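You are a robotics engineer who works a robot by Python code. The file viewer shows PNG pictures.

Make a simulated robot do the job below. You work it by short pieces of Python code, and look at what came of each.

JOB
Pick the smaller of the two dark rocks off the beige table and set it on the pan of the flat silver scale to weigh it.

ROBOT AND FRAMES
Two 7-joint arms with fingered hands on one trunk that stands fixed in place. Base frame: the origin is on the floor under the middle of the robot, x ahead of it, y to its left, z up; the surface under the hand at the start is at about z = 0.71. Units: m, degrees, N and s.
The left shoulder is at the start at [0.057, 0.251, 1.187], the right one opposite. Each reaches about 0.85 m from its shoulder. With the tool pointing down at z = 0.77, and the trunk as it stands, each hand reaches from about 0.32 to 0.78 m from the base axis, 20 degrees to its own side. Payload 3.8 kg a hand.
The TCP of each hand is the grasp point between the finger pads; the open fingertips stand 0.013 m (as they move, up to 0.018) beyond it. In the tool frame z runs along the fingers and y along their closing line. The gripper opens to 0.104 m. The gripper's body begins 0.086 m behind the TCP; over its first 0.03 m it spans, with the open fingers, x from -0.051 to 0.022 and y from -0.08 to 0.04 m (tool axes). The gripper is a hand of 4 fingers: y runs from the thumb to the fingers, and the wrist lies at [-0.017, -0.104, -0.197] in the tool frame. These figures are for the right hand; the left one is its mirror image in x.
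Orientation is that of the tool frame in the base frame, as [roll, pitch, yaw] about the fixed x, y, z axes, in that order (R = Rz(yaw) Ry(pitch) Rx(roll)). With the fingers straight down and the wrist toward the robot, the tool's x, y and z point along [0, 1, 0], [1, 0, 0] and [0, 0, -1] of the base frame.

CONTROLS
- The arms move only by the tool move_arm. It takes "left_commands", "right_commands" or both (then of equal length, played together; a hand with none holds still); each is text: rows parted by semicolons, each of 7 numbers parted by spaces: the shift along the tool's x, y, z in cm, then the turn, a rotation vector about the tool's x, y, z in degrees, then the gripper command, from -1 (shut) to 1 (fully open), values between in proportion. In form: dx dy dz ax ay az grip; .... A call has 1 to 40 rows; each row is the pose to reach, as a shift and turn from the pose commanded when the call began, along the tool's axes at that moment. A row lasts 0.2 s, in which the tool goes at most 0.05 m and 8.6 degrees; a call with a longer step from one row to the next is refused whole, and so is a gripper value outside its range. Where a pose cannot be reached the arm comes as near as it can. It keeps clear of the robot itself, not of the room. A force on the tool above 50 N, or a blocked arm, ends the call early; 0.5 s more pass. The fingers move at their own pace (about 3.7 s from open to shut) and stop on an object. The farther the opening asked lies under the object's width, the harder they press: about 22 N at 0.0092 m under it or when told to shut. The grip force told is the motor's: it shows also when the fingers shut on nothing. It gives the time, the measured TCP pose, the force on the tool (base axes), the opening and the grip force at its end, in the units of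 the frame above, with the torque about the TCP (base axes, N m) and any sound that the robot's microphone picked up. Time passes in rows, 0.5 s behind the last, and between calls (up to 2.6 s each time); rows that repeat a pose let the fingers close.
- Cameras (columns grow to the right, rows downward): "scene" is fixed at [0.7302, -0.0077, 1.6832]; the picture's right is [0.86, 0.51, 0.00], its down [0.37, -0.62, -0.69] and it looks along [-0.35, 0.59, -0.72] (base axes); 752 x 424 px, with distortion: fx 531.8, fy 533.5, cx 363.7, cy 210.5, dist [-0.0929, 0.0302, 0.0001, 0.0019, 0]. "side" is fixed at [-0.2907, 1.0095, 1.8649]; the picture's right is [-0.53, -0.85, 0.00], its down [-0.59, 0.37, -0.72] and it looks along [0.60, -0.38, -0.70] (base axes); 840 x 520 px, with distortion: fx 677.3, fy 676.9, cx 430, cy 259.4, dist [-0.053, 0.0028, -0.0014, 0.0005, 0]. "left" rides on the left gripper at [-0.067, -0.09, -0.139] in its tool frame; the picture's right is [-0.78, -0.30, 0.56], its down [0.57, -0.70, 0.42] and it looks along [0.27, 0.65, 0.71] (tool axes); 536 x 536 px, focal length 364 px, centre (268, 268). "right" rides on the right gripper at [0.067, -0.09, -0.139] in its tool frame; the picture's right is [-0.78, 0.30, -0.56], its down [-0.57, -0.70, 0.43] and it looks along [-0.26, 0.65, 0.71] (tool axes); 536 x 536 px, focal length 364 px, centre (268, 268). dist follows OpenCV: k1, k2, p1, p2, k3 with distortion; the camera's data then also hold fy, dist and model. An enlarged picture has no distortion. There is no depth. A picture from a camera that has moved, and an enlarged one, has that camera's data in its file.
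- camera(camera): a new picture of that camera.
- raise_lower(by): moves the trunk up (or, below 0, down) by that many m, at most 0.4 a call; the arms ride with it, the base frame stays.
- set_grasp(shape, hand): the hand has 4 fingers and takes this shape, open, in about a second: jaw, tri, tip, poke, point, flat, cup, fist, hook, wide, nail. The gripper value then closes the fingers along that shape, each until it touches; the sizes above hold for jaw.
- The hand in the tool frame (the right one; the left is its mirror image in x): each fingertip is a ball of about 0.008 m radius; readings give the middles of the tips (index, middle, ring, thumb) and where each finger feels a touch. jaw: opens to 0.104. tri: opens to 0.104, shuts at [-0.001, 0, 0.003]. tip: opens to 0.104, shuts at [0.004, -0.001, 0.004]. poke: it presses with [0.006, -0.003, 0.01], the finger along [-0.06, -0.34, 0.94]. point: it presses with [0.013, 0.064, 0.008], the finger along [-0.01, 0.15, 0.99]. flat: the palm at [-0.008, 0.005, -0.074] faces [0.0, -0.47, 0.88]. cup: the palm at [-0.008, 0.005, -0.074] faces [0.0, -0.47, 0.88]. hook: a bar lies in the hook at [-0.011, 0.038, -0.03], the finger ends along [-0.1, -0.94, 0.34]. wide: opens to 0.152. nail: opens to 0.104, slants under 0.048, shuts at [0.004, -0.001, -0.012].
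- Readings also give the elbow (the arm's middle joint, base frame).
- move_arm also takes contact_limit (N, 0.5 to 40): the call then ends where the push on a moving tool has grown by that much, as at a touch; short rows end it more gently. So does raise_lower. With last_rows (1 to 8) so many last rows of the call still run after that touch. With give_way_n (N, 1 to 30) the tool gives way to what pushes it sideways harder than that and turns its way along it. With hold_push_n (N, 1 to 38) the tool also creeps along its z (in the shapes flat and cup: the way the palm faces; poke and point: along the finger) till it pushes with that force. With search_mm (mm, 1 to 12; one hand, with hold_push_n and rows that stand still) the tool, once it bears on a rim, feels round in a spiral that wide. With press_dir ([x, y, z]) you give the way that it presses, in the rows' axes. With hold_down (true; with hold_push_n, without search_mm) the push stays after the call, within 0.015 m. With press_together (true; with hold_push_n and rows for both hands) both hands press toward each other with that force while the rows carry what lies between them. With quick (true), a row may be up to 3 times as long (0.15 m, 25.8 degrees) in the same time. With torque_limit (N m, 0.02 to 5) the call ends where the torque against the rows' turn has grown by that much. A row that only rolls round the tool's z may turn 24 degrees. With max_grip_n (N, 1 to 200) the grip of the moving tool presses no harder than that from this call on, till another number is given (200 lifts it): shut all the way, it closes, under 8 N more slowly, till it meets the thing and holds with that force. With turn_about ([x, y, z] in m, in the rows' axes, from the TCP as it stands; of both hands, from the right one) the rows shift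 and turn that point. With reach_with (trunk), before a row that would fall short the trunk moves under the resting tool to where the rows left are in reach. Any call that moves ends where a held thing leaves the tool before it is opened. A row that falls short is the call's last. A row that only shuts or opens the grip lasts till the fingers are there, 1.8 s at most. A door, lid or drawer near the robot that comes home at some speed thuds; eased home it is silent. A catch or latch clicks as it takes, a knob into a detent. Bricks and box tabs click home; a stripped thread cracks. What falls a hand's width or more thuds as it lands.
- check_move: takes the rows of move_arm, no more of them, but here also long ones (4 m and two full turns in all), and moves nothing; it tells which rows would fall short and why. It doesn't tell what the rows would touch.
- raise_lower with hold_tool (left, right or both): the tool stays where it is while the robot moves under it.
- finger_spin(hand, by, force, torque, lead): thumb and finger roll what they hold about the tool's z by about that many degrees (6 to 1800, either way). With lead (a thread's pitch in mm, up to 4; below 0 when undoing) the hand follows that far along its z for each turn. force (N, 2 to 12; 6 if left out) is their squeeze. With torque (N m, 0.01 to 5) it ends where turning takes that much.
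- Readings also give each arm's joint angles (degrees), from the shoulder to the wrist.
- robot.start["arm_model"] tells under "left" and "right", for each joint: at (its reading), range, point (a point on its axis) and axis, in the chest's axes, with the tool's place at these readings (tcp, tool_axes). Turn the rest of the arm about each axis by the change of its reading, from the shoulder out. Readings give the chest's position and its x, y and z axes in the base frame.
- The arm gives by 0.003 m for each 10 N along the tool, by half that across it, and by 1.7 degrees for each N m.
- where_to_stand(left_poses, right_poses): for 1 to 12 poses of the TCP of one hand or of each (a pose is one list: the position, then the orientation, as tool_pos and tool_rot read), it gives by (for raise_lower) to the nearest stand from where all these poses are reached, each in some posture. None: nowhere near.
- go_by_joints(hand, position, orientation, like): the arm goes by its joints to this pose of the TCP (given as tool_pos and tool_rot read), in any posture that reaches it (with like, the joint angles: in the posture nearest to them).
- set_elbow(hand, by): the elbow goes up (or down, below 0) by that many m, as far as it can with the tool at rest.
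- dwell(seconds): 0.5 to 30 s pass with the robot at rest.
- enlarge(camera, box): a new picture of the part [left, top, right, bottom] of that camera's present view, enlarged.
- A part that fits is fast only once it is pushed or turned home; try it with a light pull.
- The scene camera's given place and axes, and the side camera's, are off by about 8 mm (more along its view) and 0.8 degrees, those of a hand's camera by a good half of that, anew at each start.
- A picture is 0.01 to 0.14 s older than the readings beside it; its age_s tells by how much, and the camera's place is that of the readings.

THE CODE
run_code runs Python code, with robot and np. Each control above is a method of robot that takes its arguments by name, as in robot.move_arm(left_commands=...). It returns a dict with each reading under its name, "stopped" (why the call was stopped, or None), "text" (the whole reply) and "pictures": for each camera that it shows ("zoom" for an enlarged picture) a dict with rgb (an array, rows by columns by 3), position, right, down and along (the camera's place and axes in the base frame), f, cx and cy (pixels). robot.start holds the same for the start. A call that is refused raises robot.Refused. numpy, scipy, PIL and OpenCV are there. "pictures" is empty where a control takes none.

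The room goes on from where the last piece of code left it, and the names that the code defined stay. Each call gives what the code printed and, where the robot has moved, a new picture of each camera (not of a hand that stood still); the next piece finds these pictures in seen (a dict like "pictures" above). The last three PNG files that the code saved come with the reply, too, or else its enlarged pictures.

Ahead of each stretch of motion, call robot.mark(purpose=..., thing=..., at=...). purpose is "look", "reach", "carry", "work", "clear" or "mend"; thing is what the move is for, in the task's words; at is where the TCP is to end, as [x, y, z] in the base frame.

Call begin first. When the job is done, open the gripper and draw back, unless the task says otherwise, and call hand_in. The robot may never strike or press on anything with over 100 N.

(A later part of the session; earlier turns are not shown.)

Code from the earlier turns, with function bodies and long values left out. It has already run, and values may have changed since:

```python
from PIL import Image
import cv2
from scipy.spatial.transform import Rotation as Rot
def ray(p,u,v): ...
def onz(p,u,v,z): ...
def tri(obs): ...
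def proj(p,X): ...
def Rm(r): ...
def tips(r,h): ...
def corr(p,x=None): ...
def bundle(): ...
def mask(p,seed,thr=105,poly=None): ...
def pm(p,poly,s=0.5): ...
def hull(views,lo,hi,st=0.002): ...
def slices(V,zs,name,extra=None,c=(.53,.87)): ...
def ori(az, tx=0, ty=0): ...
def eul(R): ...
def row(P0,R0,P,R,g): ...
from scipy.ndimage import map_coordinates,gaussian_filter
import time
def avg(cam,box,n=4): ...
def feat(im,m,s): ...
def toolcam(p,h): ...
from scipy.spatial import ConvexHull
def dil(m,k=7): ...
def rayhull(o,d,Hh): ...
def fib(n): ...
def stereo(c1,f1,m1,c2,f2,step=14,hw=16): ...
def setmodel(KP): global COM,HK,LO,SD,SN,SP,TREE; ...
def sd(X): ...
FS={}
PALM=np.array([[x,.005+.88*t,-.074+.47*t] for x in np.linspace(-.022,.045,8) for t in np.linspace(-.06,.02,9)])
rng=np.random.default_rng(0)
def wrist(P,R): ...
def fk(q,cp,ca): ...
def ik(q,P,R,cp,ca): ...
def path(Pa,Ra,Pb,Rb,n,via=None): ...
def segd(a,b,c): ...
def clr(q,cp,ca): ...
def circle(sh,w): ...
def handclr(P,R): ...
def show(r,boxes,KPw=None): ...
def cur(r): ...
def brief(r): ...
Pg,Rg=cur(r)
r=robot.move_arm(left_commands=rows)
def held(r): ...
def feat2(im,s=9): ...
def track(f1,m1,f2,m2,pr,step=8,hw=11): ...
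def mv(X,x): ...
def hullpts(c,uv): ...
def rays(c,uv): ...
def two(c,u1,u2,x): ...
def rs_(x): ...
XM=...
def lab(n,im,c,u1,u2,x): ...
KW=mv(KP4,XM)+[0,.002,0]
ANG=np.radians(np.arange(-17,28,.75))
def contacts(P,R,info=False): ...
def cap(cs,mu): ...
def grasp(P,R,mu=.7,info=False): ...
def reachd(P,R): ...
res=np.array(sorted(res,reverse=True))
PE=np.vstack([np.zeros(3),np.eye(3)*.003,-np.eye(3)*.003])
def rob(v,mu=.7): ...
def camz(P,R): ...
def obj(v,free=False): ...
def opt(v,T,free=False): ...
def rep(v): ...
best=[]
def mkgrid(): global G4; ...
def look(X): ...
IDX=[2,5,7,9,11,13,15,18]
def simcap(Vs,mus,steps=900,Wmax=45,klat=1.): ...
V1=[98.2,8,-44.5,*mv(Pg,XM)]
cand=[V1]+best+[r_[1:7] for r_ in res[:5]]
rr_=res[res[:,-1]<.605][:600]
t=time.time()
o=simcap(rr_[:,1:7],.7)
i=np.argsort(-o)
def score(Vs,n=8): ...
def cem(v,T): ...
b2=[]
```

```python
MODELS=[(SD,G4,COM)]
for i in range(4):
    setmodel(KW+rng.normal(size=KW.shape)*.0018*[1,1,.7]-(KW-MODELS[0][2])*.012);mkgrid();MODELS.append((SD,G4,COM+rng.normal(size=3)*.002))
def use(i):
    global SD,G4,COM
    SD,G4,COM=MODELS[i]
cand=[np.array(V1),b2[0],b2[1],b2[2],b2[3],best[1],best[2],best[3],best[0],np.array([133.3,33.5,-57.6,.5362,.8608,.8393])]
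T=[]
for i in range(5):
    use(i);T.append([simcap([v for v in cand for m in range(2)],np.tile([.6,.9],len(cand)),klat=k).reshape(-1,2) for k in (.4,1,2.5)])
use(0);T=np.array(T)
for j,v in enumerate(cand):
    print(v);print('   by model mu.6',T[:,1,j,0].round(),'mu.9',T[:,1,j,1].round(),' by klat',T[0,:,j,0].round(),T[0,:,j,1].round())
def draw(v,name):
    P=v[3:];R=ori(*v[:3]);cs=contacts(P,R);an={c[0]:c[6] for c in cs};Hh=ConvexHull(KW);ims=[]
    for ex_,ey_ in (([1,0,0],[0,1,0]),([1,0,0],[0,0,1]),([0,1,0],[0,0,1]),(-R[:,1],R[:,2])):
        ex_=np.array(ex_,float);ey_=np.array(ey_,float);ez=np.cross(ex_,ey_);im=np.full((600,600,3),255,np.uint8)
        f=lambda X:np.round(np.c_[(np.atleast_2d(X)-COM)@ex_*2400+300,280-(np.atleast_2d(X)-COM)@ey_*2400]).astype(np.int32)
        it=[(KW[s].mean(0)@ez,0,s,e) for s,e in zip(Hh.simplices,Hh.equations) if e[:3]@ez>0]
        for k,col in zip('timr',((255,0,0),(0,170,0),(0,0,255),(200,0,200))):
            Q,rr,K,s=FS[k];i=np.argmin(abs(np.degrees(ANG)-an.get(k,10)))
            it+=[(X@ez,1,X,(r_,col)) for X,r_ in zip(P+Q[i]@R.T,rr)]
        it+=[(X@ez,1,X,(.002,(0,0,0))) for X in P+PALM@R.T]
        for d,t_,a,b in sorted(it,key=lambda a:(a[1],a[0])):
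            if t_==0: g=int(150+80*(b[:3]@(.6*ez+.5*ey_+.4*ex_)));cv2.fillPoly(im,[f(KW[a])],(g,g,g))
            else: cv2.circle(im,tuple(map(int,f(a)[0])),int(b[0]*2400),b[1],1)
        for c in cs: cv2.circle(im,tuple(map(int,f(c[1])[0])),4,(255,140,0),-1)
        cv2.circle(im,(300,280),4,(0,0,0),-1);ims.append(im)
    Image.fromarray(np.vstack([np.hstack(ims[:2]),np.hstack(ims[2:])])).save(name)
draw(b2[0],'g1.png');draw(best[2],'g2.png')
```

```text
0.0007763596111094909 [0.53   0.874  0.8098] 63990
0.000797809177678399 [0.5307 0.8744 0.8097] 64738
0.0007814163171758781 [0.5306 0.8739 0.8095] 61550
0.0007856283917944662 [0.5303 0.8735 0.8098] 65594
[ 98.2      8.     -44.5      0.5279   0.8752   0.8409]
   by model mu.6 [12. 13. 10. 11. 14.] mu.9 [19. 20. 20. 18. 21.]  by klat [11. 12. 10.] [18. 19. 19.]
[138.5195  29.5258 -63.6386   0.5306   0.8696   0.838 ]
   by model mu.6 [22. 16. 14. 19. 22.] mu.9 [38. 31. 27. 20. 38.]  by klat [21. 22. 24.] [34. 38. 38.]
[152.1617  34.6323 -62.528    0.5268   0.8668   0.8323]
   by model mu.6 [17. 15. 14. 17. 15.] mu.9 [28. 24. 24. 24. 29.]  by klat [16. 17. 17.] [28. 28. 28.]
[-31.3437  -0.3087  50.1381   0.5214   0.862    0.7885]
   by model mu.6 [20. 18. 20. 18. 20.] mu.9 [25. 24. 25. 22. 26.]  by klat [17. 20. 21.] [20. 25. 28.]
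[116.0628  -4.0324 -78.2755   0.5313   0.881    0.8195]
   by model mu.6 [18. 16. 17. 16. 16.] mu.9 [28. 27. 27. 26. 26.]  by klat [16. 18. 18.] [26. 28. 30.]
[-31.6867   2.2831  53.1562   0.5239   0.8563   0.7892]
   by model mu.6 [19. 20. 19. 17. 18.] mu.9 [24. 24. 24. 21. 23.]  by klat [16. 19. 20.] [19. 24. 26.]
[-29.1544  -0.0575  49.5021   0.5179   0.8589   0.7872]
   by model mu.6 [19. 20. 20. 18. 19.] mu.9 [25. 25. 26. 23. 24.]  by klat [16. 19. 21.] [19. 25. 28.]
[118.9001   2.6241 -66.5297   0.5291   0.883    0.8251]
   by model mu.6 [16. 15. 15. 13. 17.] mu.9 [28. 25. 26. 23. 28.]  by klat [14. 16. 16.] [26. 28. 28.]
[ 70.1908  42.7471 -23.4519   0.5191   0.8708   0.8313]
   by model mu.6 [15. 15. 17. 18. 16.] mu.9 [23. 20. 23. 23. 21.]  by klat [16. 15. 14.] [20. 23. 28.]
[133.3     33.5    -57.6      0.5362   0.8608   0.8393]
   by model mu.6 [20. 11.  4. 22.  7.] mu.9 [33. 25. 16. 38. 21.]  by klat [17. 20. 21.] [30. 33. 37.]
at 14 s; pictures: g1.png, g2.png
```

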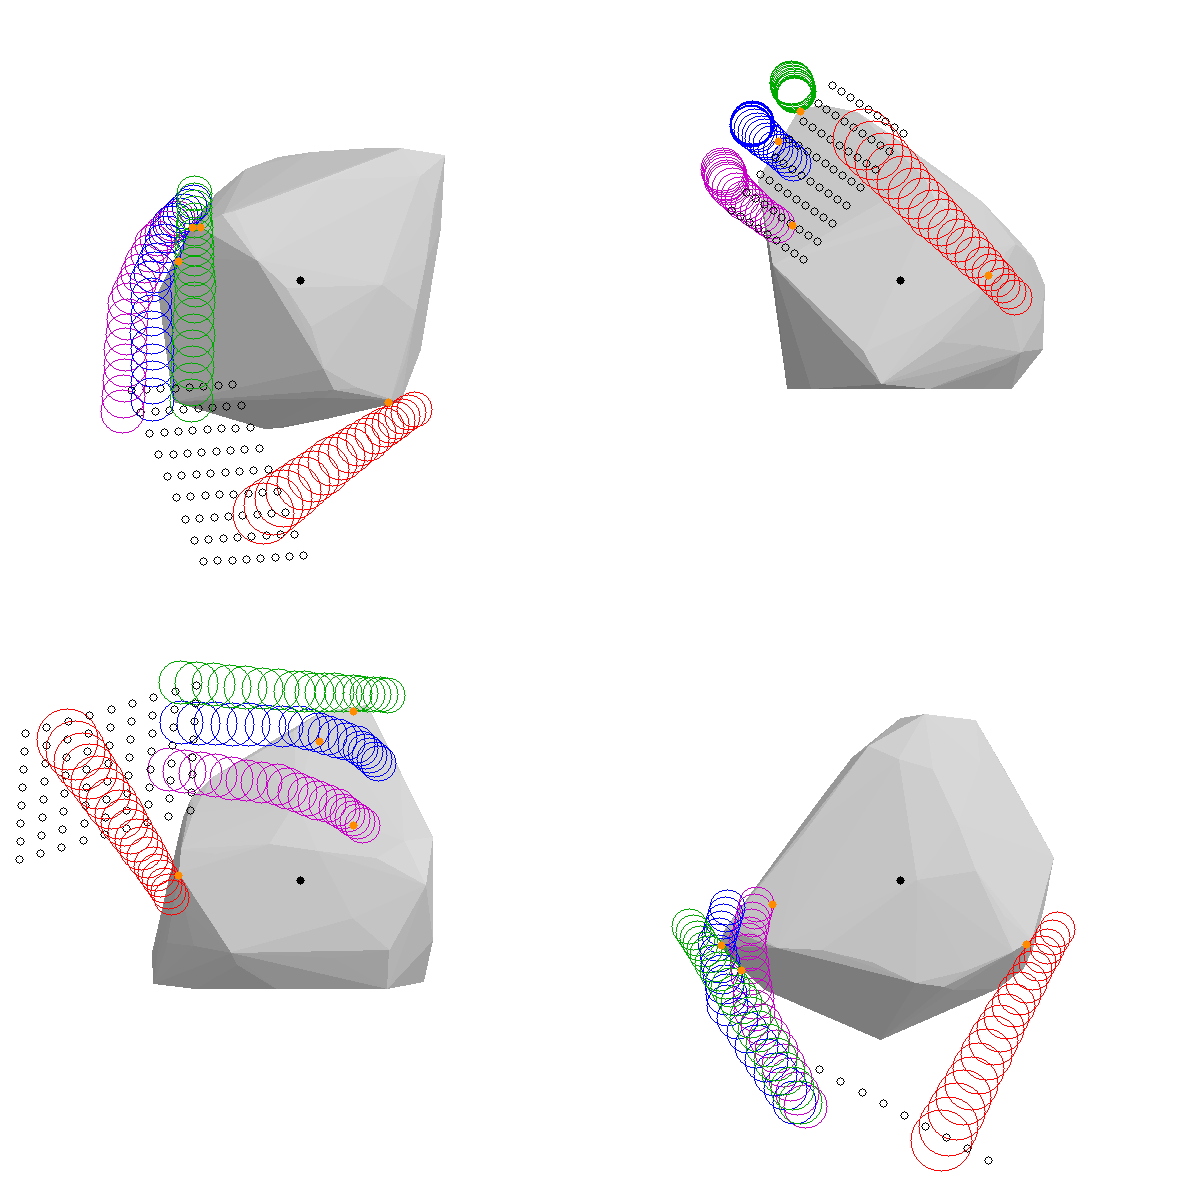

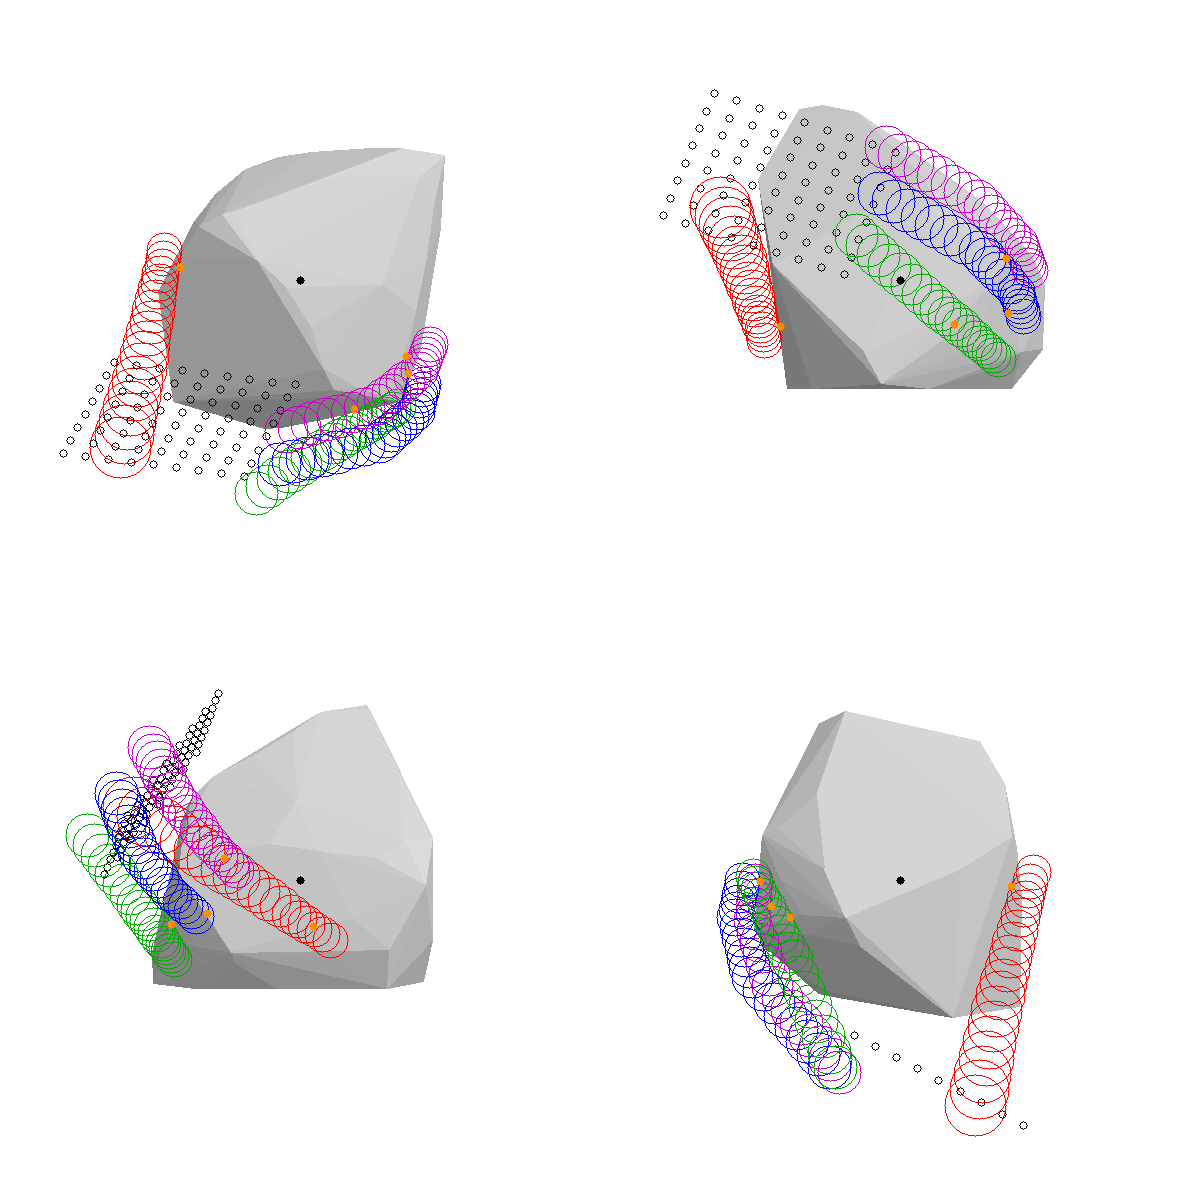

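```python
def ens(Vs,n=3,mus=(.65,.85,1.0)):
    O=[]
    for i,k in zip(range(5),rng.permutation([.5,.7,1,1,2])):
        use(i);E_=rng.normal(size=(n,6))*[1,1,1,.0015,.0015,.0015]
        O.append(simcap([v+e for v in Vs for e in E_],np.tile(np.resize(mus,n),len(Vs)),steps=520,Wmax=36,klat=k).reshape(-1,n))
    use(0);return np.hstack(O)
def score(Vs):
    o=ens(Vs);pen=[]
    for v in Vs:
        R=ori(*v[:3]);w=wrist(v[3:],R);pen.append(max(0,reachd(v[3:],R)-.595)*500+max(0,.84-w[2])*500+max(0,.805-camz(v[3:],R))*500)
    return .6*o.mean(1)+.4*np.sort(o,1)[:,:5].mean(1)-pen
b3=[]
for v in (b2[0],b2[3],b2[2]):
    v,f=cem(v,36);b3.append(v);print(round(f,1),simcap([v]*4,np.array([.5,.7,.9,1.1])).round(1));rep(v)
```

```text
26.0 [18.8 29.1 39.2 45. ]
[137.4194  30.6239 -65.8795   0.5316   0.8677   0.8379] mu.5 (4.2, 0.0) mu.7 (17.2, 0.0) mu1 (25.3, 0.0) wrist [0.4955 0.6472 0.8409] reach 0.551 camz 0.894
 palm 0.0203
  t [0.568  0.8242 0.8085] [ 0.39 -0.9  -0.19] seg 16 ang -8.8 clear 0.012 table 0.026
  i [0.4892 0.8968 0.8806] [-0.2   0.02  0.98] seg 14 ang -13.2 clear 0.003 table 0.114
  m [0.4898 0.8989 0.8625] [-0.69  0.72  0.02] seg 17 ang -2.8 clear 0.013 table 0.089
  r [0.4867 0.8968 0.834 ] [-0.86  0.51  0.05] seg 18 ang 7.0 clear 0.015 table 0.062
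24.1 [13.4 21.3 28.8 35.8]
[120.2698  -1.0768 -79.3682   0.5316   0.8814   0.819 ] mu.5 (8.0, 0.0) mu.7 (15.7, 0.0) mu1 (25.2, 0.0) wrist [0.4139 0.6927 0.8406] reach 0.536 camz 0.912
 palm 0.0034
  t [0.5339 0.8238 0.827 ] [ 0.07 -0.97  0.22] seg 11 ang -8.8 clear 0.008 table 0.049
  i [0.4892 0.9005 0.8356] [-0.77  0.64  0.05] seg 7 ang -1.2 clear 0.009 table 0.057
  m [0.5126 0.9185 0.8057] [-0.26  0.95  0.17] seg 18 ang 7.0 clear 0.018 table 0.034
  r [0.5076 0.9184 0.7843] [-0.59  0.79 -0.17] seg 18 ang 5.5 clear 0.023 table 0.011
24.1 [17.  21.1 24.5 27.8]
[-27.5827   3.0868  53.3303   0.5242   0.858    0.7865] mu.5 (9.3, 5.7) mu.7 (19.5, 10.9) mu1 (30.5, 17.0) wrist [0.3575 0.7783 0.9119] reach 0.577 camz 0.811
 palm 0.0148
  t [0.4802 0.879  0.7876] [-0.99  0.02 -0.16] seg 16 ang 1.0 clear 0.009 table 0.010
  i [0.5542 0.8206 0.7942] [ 0.42 -0.88 -0.21] seg 10 ang -1.2 clear 0.013 table 0.006
  m [0.5719 0.824  0.8127] [ 0.63 -0.77 -0.11] seg 11 ang -4.2 clear 0.013 table 0.025
  r [0.576  0.8483 0.8199] [ 0.97 -0.22  0.13] seg 16 ang 1.0 clear 0.013 table 0.044
at 14 s; pictures: none, as the robot has not moved
```

```python
use(0);L_=[];t=time.time()
while time.time()-t<50:
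    o=(rng.uniform(95,185),rng.uniform(-25,50),rng.uniform(-100,-30)) if rng.random()<.7 else (rng.uniform(-60,100),rng.uniform(-15,60),rng.uniform(-50,70))
    R=ori(*o);P=COM+R@[rng.uniform(-.035,.015),rng.uniform(-.014,.014),rng.uniform(-.035,.012)]
    if wrist(P,R)[2]<.835 or reachd(P,R)>.6 or camz(P,R)<.8: continue
    if contacts(P,R) is not None:L_.append([*o,*P])
L_=np.array(L_)[:7000];print(len(L_))
o=np.concatenate([simcap(a,.85,steps=450,Wmax=36) for a in np.array_split(L_,14)]);i=np.argsort(-o)[:60];top=L_[i]
s=score(top);j=np.argsort(-s)[:25];print(np.c_[s,o[i],top][j])
```

```text
7000
[[ 22.6008  26.5091 -32.8467   4.5387  52.0866   0.523    0.8608   0.7834]
 [ 22.5792  26.7273 121.147   -0.8557 -73.8395   0.527    0.8813   0.816 ]
 [ 22.4284  30.7636 150.9747  31.0006 -64.166    0.5271   0.8676   0.8303]
 [ 22.2552  27.0545 120.4184  -1.4571 -70.4244   0.5259   0.8842   0.817 ]
 [ 21.9636  32.4    137.0225  34.3827 -54.6995   0.5321   0.8701   0.8381]
 [ 21.9456  29.1273 147.3556  33.3628 -58.3381   0.5276   0.865    0.8357]
 [ 21.9384  33.4909 131.5245  37.5516 -55.475    0.5377   0.865    0.8432]
 [ 21.9024  27.8182 110.8801   0.0429 -77.8914   0.5286   0.8726   0.8249]
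 [ 21.8991  27.2727 122.4261  -5.3244 -83.7689   0.5265   0.8805   0.8245]
 [ 21.8772  26.6182 116.5413   5.8738 -74.3369   0.5264   0.8801   0.8142]
 [ 21.7764  26.2909 113.6512   1.5703 -67.8643   0.5259   0.8809   0.8167]
 [ 21.6972  25.8545 115.1623   2.0692 -75.6574   0.5268   0.8837   0.8241]
 [ 21.6792  26.0727 111.1847  -0.7979 -71.0306   0.5261   0.8798   0.8218]
 [ 21.6324  26.4    115.3004   5.7384 -75.3884   0.5294   0.8858   0.8265]
 [ 21.409   26.6182 106.9718  -0.1545 -80.421    0.529    0.8671   0.8234]
 [ 21.3264  25.6364 147.9821  37.2986 -55.2885   0.5214   0.8659   0.8253]
 [ 21.1752  25.5273 107.0979  -8.2258 -84.3063   0.5225   0.8688   0.8231]
 [ 20.952   25.6364 126.2124  -3.6362 -81.5582   0.5271   0.8867   0.8275]
 [ 20.7864  25.8545 146.0751  31.1065 -51.1514   0.5227   0.8642   0.8302]
 [ 20.772   25.2    108.6008  -3.0975 -69.7246   0.5312   0.8779   0.8265]
 [ 20.7618  26.8364 115.0945   1.1228 -80.3878   0.5292   0.8737   0.8223]
 [ 20.628   25.2    104.1198  -0.7565 -73.5161   0.5246   0.8688   0.8268]
 [ 20.4192  25.3091 116.8514   1.7458 -62.3348   0.5257   0.8755   0.8142]
 [ 20.4048  25.3091 121.6413  -2.0441 -59.7518   0.5239   0.8819   0.8144]
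 [ 19.5851  25.5273 110.5226  -1.2411 -82.1148   0.5225   0.8685   0.8238]]
at 14 s; pictures: none, as the robot has not moved
```

```python
def simcap(Vs,mus,steps=900,Wmax=45,klat=1.,norm=True,tcap=1.25,trace=False):
    ok=[];Q0=[];PS=[];AX=[];AY=[];KK=[]
    for v in Vs:
        P=np.array(v[3:]);R=ori(*v[:3]);cs=contacts(P,R);ok.append(cs is not None)
        if cs is None: continue
        an={c[0]:c[6] for c in cs};q=[];ax=[];ay=[];kk=[]
        for k in 'timr':
            Q,rr,K,s=FS[k];i=np.argmin(abs(np.degrees(ANG)-an.get(k,10)));q.append((Q[i][IDX]-K)@R.T);kk.append(P+R@K);ax.append(s*R[:,0])
            a=np.cross(q[-1][-1],ax[-1]);ay.append(a/np.linalg.norm(a))
        Q0.append(q);AX.append(ax);AY.append(ay);KK.append(kk);PS.append(P+PALM[[3,6,8,30,33,35,66,69,71]]@R.T)
    ok=np.array(ok);out=np.zeros(len(Vs))
    if not ok.any(): return out
    Q0,AX,AY,KK,PS=map(np.array,(Q0,AX,AY,KK,PS));N=len(Q0);mu=np.broadcast_to(mus,len(Vs))[ok][:,None]
    rad=np.r_[np.concatenate([FS[k][1][IDX] for k in 'timr']),np.zeros(9)]
    L=np.array([.1,.086,.086,.086]);kq=np.array([1700,1050,1050,1050])*L*L;tg=np.array([.0145,.0078,.0078,.0078])/L;tm=np.array([22,12,12,12])*L*tcap
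    th=np.zeros((N,4,2));thd=th.copy();x=np.zeros((N,3));vv=x.copy();w=x.copy();Rr=np.tile(np.eye(3),(N,1,1));ft=np.zeros((N,41,3));Xp=None;fail=np.full(N,float(Wmax));dt=.004;sq=np.zeros((N,1))
    for it in range(steps):
        W=max(0,(it-120)/(steps-120))*Wmax
        rv=(AX*th[...,:1]+AY*th[...,1:])[:,:,None];c1=np.cross(rv,Q0);Qw=Q0+c1+.5*np.cross(rv,c1)
        X=np.concatenate([(KK[:,:,None]+Qw).reshape(N,32,3),PS],1);rel=X-(COM+x)[:,None];Xl=rel@Rr
        d,n=look(Xl+COM);fn=np.maximum(rad-d,0)*7000
        if it<120: sq=np.minimum(1.15 if norm else 1,sq+(np.clip((22-fn[:,:8].sum(1))*.003,0,.015)[:,None] if norm else .0125))
        if Xp is not None: ft+=7000*(Xl-Xp+np.cross((w[:,None]@Rr)*dt,n)*rad[:,None])
        Xp=Xl;ft-=n*np.sum(ft*n,-1,keepdims=True);ft*=np.minimum(1,mu*fn/(np.linalg.norm(ft,axis=-1)+1e-9))[...,None]
        Rt=Rr.transpose(0,2,1);f=(ft-n*fn[...,None])@Rt;off=-(n*rad[:,None])@Rt
        vv+=dt*((f.sum(1)-[0,0,W])/1.5-25*vv);w+=dt*(np.cross(rel+off,f).sum(1)/.004-25*w);x+=dt*vv;Rr=Rot.from_rotvec(w*dt).as_matrix()@Rr
        m=-np.cross(Qw+off[:,:32].reshape(N,4,8,3),f[:,:32].reshape(N,4,8,3)).sum(2)
        tq=np.stack([np.sum(m*AX,-1)+np.clip(kq*(tg*sq-th[...,0]),-tm,tm),np.sum(m*AY,-1)-np.clip(klat*kq*th[...,1],-tm,tm)],-1)
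        thd+=dt*(tq/(.4*L*L)[:,None]-60*thd);th+=dt*thd
        bad=(np.linalg.norm(x,axis=1)>.022)|(np.trace(Rr,axis1=1,axis2=2)<1+2*np.cos(.5));fail=np.where(bad,np.minimum(fail,W),fail)
        if trace and it>=120 and (it-120)%100==0 and not bad[0]: print('  W %.0f'%W,(x[0]*1000).round(),Rot.from_matrix(Rr[0]).as_rotvec(degrees=True).round(),fn[0,:32].reshape(4,8).sum(1).round(),np.linalg.norm(ft[0,:32].reshape(4,8,3).sum(1),axis=1).round())
    out[ok]=fail;return out
for v in [np.array(V1)]+b3:
    print(v,simcap([v]*4,np.array([.5,.7,.9,1.1])).round(1));simcap([v],.95,trace=True)
b4=[]
for v in (b3[0],[151,31,-64,.5271,.8676,.8303],b3[2]):
    v,f=cem(v,32);b4.append(v);print(round(f,1),simcap([v]*4,np.array([.5,.7,.9,1.1])).round(1));rep(v)
```

```text
[ 98.2      8.     -44.5      0.5279   0.8752   0.8409] [ 8.5 15.9 22.  27.5]
  W 0 [ 2. -0. -0.] [-1. -0.  3.] [21.  8.  8.  8.] [15.  6.  1.  1.]
  W 6 [ 1. -0. -1.] [-1.  0.  3.] [20.  6.  8.  8.] [16.  6.  2.  0.]
  W 12 [-0.  0. -2.] [-2.  0.  3.] [19.  3.  9.  8.] [15.  3.  6.  2.]
  W 17 [-1.  0. -3.] [-2.  1.  3.] [18.  2.  9.  9.] [16.  2.  8.  3.]
  W 23 [ -1.   1. -14.] [1. 8. 6.] [5. 0. 3. 4.] [5. 0. 3. 4.]
[137.4194  30.6239 -65.8795   0.5316   0.8677   0.8379] [18.8 31.4 43.4 45. ]
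  W 0 [ 1.  1. -1.] [-1. -0.  2.] [22.  7.  9.  7.] [13.  6.  3.  3.]
  W 6 [ 1.  0. -2.] [-2.  0.  2.] [22.  4. 12.  8.] [14.  4.  4.  2.]
  W 12 [-0. -0. -3.] [-3.  1.  3.] [22.  3. 13.  8.] [15.  2.  6.  4.]
  W 17 [-1. -0. -4.] [-4.  1.  3.] [22.  1. 14.  8.] [16.  1.  7.  5.]
  W 23 [-2. -1. -6.] [-4.  2.  4.] [23.  0. 15.  8.] [18.  0.  9.  6.]
  W 29 [-2. -1. -7.] [-5.  2.  4.] [24.  0. 15.  8.] [20.  0. 11.  7.]
  W 35 [-3. -2. -9.] [-6.  3.  4.] [24.  0. 15.  8.] [22.  0. 13.  8.]
  W 40 [ -4.  -3. -11.] [-8.  4.  5.] [25.  0. 15.  8.] [23.  0. 14.  8.]
[120.2698  -1.0768 -79.3682   0.5316   0.8814   0.819 ] [12.9 20.  26.8 33.1]
  W 0 [1. 0. 0.] [-1. -0.  0.] [22. 10.  7.  6.] [10.  4.  2.  1.]
  W 6 [ 0.  0. -1.] [-1.  0.  0.] [21. 10.  7.  6.] [11.  7.  3.  0.]
  W 12 [ 0.  0. -2.] [-1.  1.  0.] [21.  9.  7.  7.] [13.  9.  4.  2.]
  W 17 [-0.  0. -3.] [-1.  2. -0.] [20.  9.  7.  7.] [14.  8.  5.  3.]
  W 23 [-0.  0. -4.] [-2.  3. -1.] [19.  9.  7.  7.] [16.  8.  7.  4.]
[-27.5827   3.0868  53.3303   0.5242   0.858    0.7865] [17.  20.5 23.5 26.4]
  W 0 [-0.  0. -1.] [-1. -1.  1.] [22.  7.  7.  7.] [10.  6.  4.  1.]
  W 6 [-0.  0. -2.] [-2. -1.  1.] [23.  8.  6.  8.] [10.  5.  4.  4.]
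  W 12 [-1.  0. -3.] [-3. -1.  1.] [23.  9.  6.  8.] [12.  4.  4.  8.]
  W 17 [-0.  1. -6.] [-7.  0.  1.] [22. 10.  7.  8.] [14.  6.  5.  7.]
  W 23 [  1.   3. -14.] [-17.   6.   0.] [19.  9.  9.  5.] [16.  6.  8.  5.]
26.4 [16.7 26.1 35.3 44.4]
[142.5675  32.1628 -64.5481   0.5263   0.8714   0.8403] mu.5 (0.6, -0.0) mu.7 (19.3, 17.5) mu1 (28.9, 25.0) wrist [0.5129 0.6484 0.8436] reach 0.563 camz 0.894
 palm 0.0231
  t [0.5674 0.8235 0.8097] [ 0.38 -0.9  -0.19] seg 15 ang -14.0 clear 0.004 table 0.026
  i [0.4885 0.8953 0.8802] [-0.25  0.07  0.97] seg 14 ang -8.0 clear 0.010 table 0.115
  m [0.4889 0.8988 0.8607] [-0.76  0.65  0.05] seg 18 ang 1.8 clear 0.014 table 0.089
  r [0.4841 0.8926 0.8335] [-0.87  0.49  0.04] seg 18 ang 12.2 clear 0.020 table 0.061
26.9 [17.9 26.1 32.8 43.3]
[143.401   31.6381 -64.0358   0.5293   0.871    0.8369] mu.5 (1.8, -0.0) mu.7 (14.0, 2.2) mu1 (22.2, 12.0) wrist [0.5203 0.6478 0.8428] reach 0.568 camz 0.893
 palm 0.0209
  t [0.5686 0.8231 0.8102] [ 0.4 -0.9 -0.2] seg 14 ang -13.2 clear 0.005 table 0.024
  i [0.4887 0.8953 0.8802] [-0.44  0.01  0.9 ] seg 14 ang -11.8 clear 0.006 table 0.114
  m [0.4799 0.8825 0.8671] [-0.91  0.32  0.27] seg 11 ang -0.5 clear 0.014 table 0.087
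  r [0.4834 0.8928 0.8325] [-0.87  0.49  0.04] seg 18 ang 9.2 clear 0.017 table 0.060
23.7 [16.7 21.6 25.3 28.7]
[-27.4166   2.8524  50.1703   0.5218   0.8569   0.785 ] mu.5 (7.8, 0.5) mu.7 (19.2, 10.4) mu1 (30.9, 16.4) wrist [0.3588 0.7833 0.9188] reach 0.581 camz 0.818
 palm 0.0136
  t [0.4815 0.8801 0.7839] [-0.99  0.04 -0.16] seg 17 ang 3.2 clear 0.010 table 0.008
  i [0.552  0.8198 0.7936] [ 0.4  -0.89 -0.2 ] seg 10 ang -1.2 clear 0.013 table 0.004
  m [0.5717 0.8239 0.8128] [ 0.51 -0.83 -0.23] seg 11 ang -5.0 clear 0.012 table 0.023
  r [0.575  0.845  0.8198] [ 0.96 -0.21  0.16] seg 15 ang -0.5 clear 0.011 table 0.042
at 14 s; pictures: none, as the robot has not moved
```

```python
cands=[np.array(v) for v in ([139,31,-65,.530,.869,.837],[139,31,-65,.530,.868,.835],[137.4,30.6,-65.9,.5316,.8677,.8379],[141,31.5,-64.5,.529,.869,.837],[139,31,-65,.529,.868,.838],[141,33,-64,.530,.868,.835],[139,30,-66,.529,.868,.834])]
print(np.mean([score(cands) for _ in range(6)],0))
for v in cands: print(v,handclr(v[3:],ori(*v[:3])))
v=cands[0];R2=ori(*v[:3]);P2=v[3:];print(R2,eul(R2))
for h in (0,.005,.01,.02,.03,.05,.07):print(h,handclr(P2+[0,0,h],R2),handclr(P2+[-.005,-.012,h],R2))
Pa,Ra=cur(r);print('turn',np.degrees(Rot.from_matrix(Ra.T@R2).magnitude()))
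PP2=P2+[-.005,-.012,.062]
pth=path(Pa,Ra,PP2,R2,10,[.515,.865,.89])
for P,R in pth:print(P,handclr(P,R),wrist(P,R))
print(robot.check_move(left_commands=';'.join(row(Pa,Ra,P,R,1) for P,R in pth))['text'])
for sh_,w in (([.085,.251,1.096],wrist(PP2,R2)),([.099,.251,1.046],wrist(PP2-[0,0,.05],R2)),([.099,.251,1.046],wrist(P2,R2))):
    d,E_,c=circle(np.array(sh_),w);print(round(d,3),w,E_[0],E_[2],c.min())
```

```text
[25.4238 20.4062 23.151  26.1192 25.7634 23.6978 17.3373]
[139.     31.    -65.      0.53    0.869   0.837] [0.004, 0.014, 0.016, 0.009, 0.021]
[139.     31.    -65.      0.53    0.868   0.835] [0.002, 0.013, 0.015, 0.01, 0.021]
[137.4     30.6    -65.9      0.5316   0.8677   0.8379] [0.003, 0.013, 0.015, 0.012, 0.02]
[141.     31.5   -64.5     0.529   0.869   0.837] [0.005, 0.014, 0.017, 0.008, 0.022]
[139.     31.    -65.      0.529   0.868   0.838] [0.005, 0.013, 0.017, 0.01, 0.021]
[141.     33.    -64.      0.53    0.868   0.835] [0.004, 0.013, 0.016, 0.009, 0.021]
[139.     30.    -66.      0.529   0.868   0.834] [0.002, 0.013, 0.016, 0.01, 0.02]
[[-0.6295 -0.6469  0.4303]
 [-0.0127  0.5624  0.8268]
 [-0.7769  0.515  -0.3623]] [ 125.1208   50.9737 -178.8428]
0 [0.004, 0.014, 0.016, 0.009, 0.021] [0.008, 0.014, 0.022, 0.019, 0.027]
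0.005 [0.008, 0.013, 0.017, 0.009, 0.022] [0.012, 0.014, 0.022, 0.019, 0.031]
0.01 [0.012, 0.013, 0.016, 0.008, 0.026] [0.014, 0.015, 0.021, 0.018, 0.035]
0.02 [0.02, 0.017, 0.02, 0.009, 0.033] [0.023, 0.015, 0.023, 0.019, 0.042]
0.03 [0.03, 0.017, 0.023, 0.012, 0.04] [0.033, 0.018, 0.026, 0.02, 0.049]
0.05 [0.049, 0.033, 0.029, 0.023, 0.055] [0.052, 0.037, 0.029, 0.027, 0.064]
0.07 [0.068, 0.053, 0.038, 0.036, 0.069] [0.072, 0.056, 0.042, 0.04, 0.078]
turn 48.060073775653365
[0.5229 0.8752 0.8661] [0.022, 0.02, 0.029, 0.038, 0.028] [0.3846 0.7352 0.9718]
[0.5217 0.8732 0.8706] [0.024, 0.023, 0.03, 0.039, 0.032] [0.3907 0.7209 0.9682]
[0.5206 0.8709 0.8756] [0.027, 0.025, 0.03, 0.04, 0.037] [0.3994 0.7048 0.963 ]
[0.5199 0.8684 0.8806] [0.032, 0.027, 0.032, 0.039, 0.046] [0.4109 0.6885 0.956 ]
[0.5198 0.8659 0.8854] [0.036, 0.029, 0.034, 0.038, 0.054] [0.4248 0.6734 0.9474]
[0.5202 0.8635 0.8896] [0.041, 0.028, 0.034, 0.037, 0.06] [0.4405 0.6604 0.9378]
[0.5211 0.8614 0.8931] [0.049, 0.034, 0.035, 0.036, 0.065] [0.4568 0.6502 0.9278]
[0.5224 0.8595 0.8958] [0.056, 0.04, 0.034, 0.034, 0.069] [0.4726 0.6429 0.9182]
[0.5238 0.858  0.8978] [0.061, 0.045, 0.032, 0.035, 0.071] [0.4864 0.6381 0.9098]
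[0.525 0.857 0.899] [0.064, 0.048, 0.036, 0.035, 0.072] [0.4968 0.6354 0.9036]
every row is in reach
left fingertips at the last pose, as now bent (base frame): [[0.511, 0.883, 0.923], [0.496, 0.882, 0.908], [0.482, 0.878, 0.891], [0.559, 0.835, 0.872]]
0.595 [0.4968 0.6354 0.9036] [0.2782 0.4314 0.9091] [0.2499 0.4675 0.9207] 0.07839982000920324
0.586 [0.4968 0.6354 0.8536] [0.2818 0.4277 0.8456] [0.2484 0.4689 0.859 ] 0.051941153827069736
0.601 [0.5018 0.6474 0.8416] [0.2892 0.4382 0.8627] [0.2632 0.4699 0.873 ] 0.07274630621195532
at 14 s; pictures: scene, side
```

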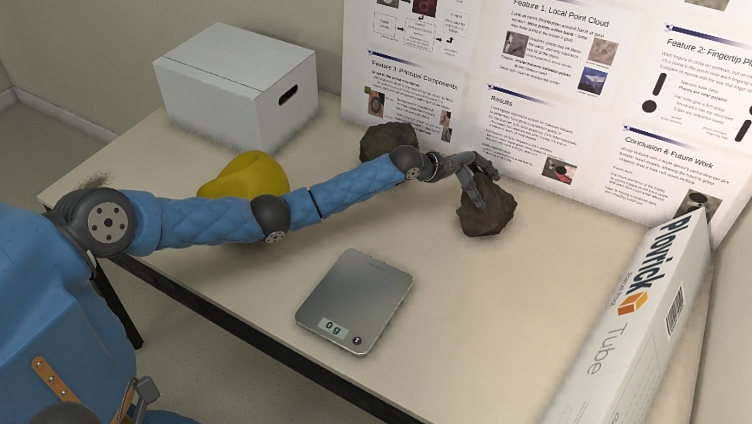

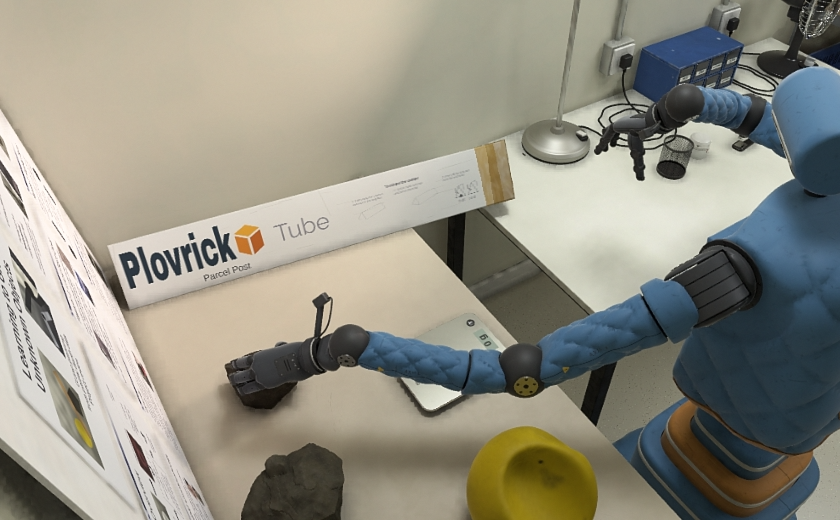

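```python
v=cands[3];R2=ori(*v[:3]);P2=v[3:];PP2=P2+[-.005,-.014,.062]
pth=path(Pa,Ra,PP2,R2,9,[.515,.865,.89])
robot.mark(purpose='mend',thing='the smaller dark rock',at=P2.tolist())
r=robot.move_arm(left_commands='0 0 0 0 0 0 1;'+';'.join(row(Pa,Ra,P,R,1) for P,R in pth));brief(r)
if r['stopped'] is None and r['left_width']>.145 and r['left_elbow'][2]>.9:
    r=robot.raise_lower(by=-.045);brief(r)
o1=show(r,{'scene':[400,150,590,275],'side':[190,320,370,430],'left':[80,160,456,536]},KW-[0,.002,0])
```

```text
clock: 18.2
left_tool_pos: [0.5256, 0.8533, 0.8976]
left_tool_rot: [124.9, 49.9, -176.8]
left_wrist_force: [-0.8, -0.9, -0.2]
left_moment: [0.01, -0.01, 0.02]
left_width: 0.1513
left_finger_force: 0.1
left_shape: wide
left_fingertips: [[-0.0146, 0.0835, -0.0139], [0.0109, 0.0845, -0.0132], [0.0373, 0.0835, -0.0179], [-0.0001, -0.0846, -0.0143]]
left_joint angles: [50.2, 32.0, 27.4, 45.5, -84.6, -54.1, 135.0]
left_elbow: [0.2801, 0.4348, 0.9077]
left joints allow a turn about the tool's z of: [360.0, -80.0]
trunk travel left (down, up): [-0.249, 0.507]
chest position: [0.0701, 0.0003, 1.097]
chest axes: [[0.984, -0.0003, -0.178], [0.0, 1.0, -0.0016], [0.178, 0.0016, 0.984]]
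stopped None
clock: 19.4
left_tool_pos: [0.5249, 0.8539, 0.8529]
left_tool_rot: [125.0, 50.1, -176.7]
left_wrist_force: [-0.3, -0.1, 0.3]
left_moment: [-0.02, 0.04, 0.02]
left_width: 0.1513
left_finger_force: 0.2
left_shape: wide
left_fingertips: [[-0.0146, 0.0835, -0.0139], [0.0109, 0.0845, -0.0132], [0.0373, 0.0835, -0.0179], [-0.0001, -0.0846, -0.0143]]
left_joint angles: [46.0, 36.4, 19.2, 51.6, -70.8, -59.4, 133.3]
left_elbow: [0.2645, 0.4501, 0.8527]
trunk travel left (down, up): [-0.204, 0.552]
chest position: [0.0862, 0.0028, 1.0541]
chest axes: [[0.9751, -0.0004, -0.2217], [0.0, 1.0, -0.0016], [0.2217, 0.0015, 0.9751]]
stopped None
at 19 s; pictures: scene, right, left, side, v_scene.png, v_side.png, v_left.png
```

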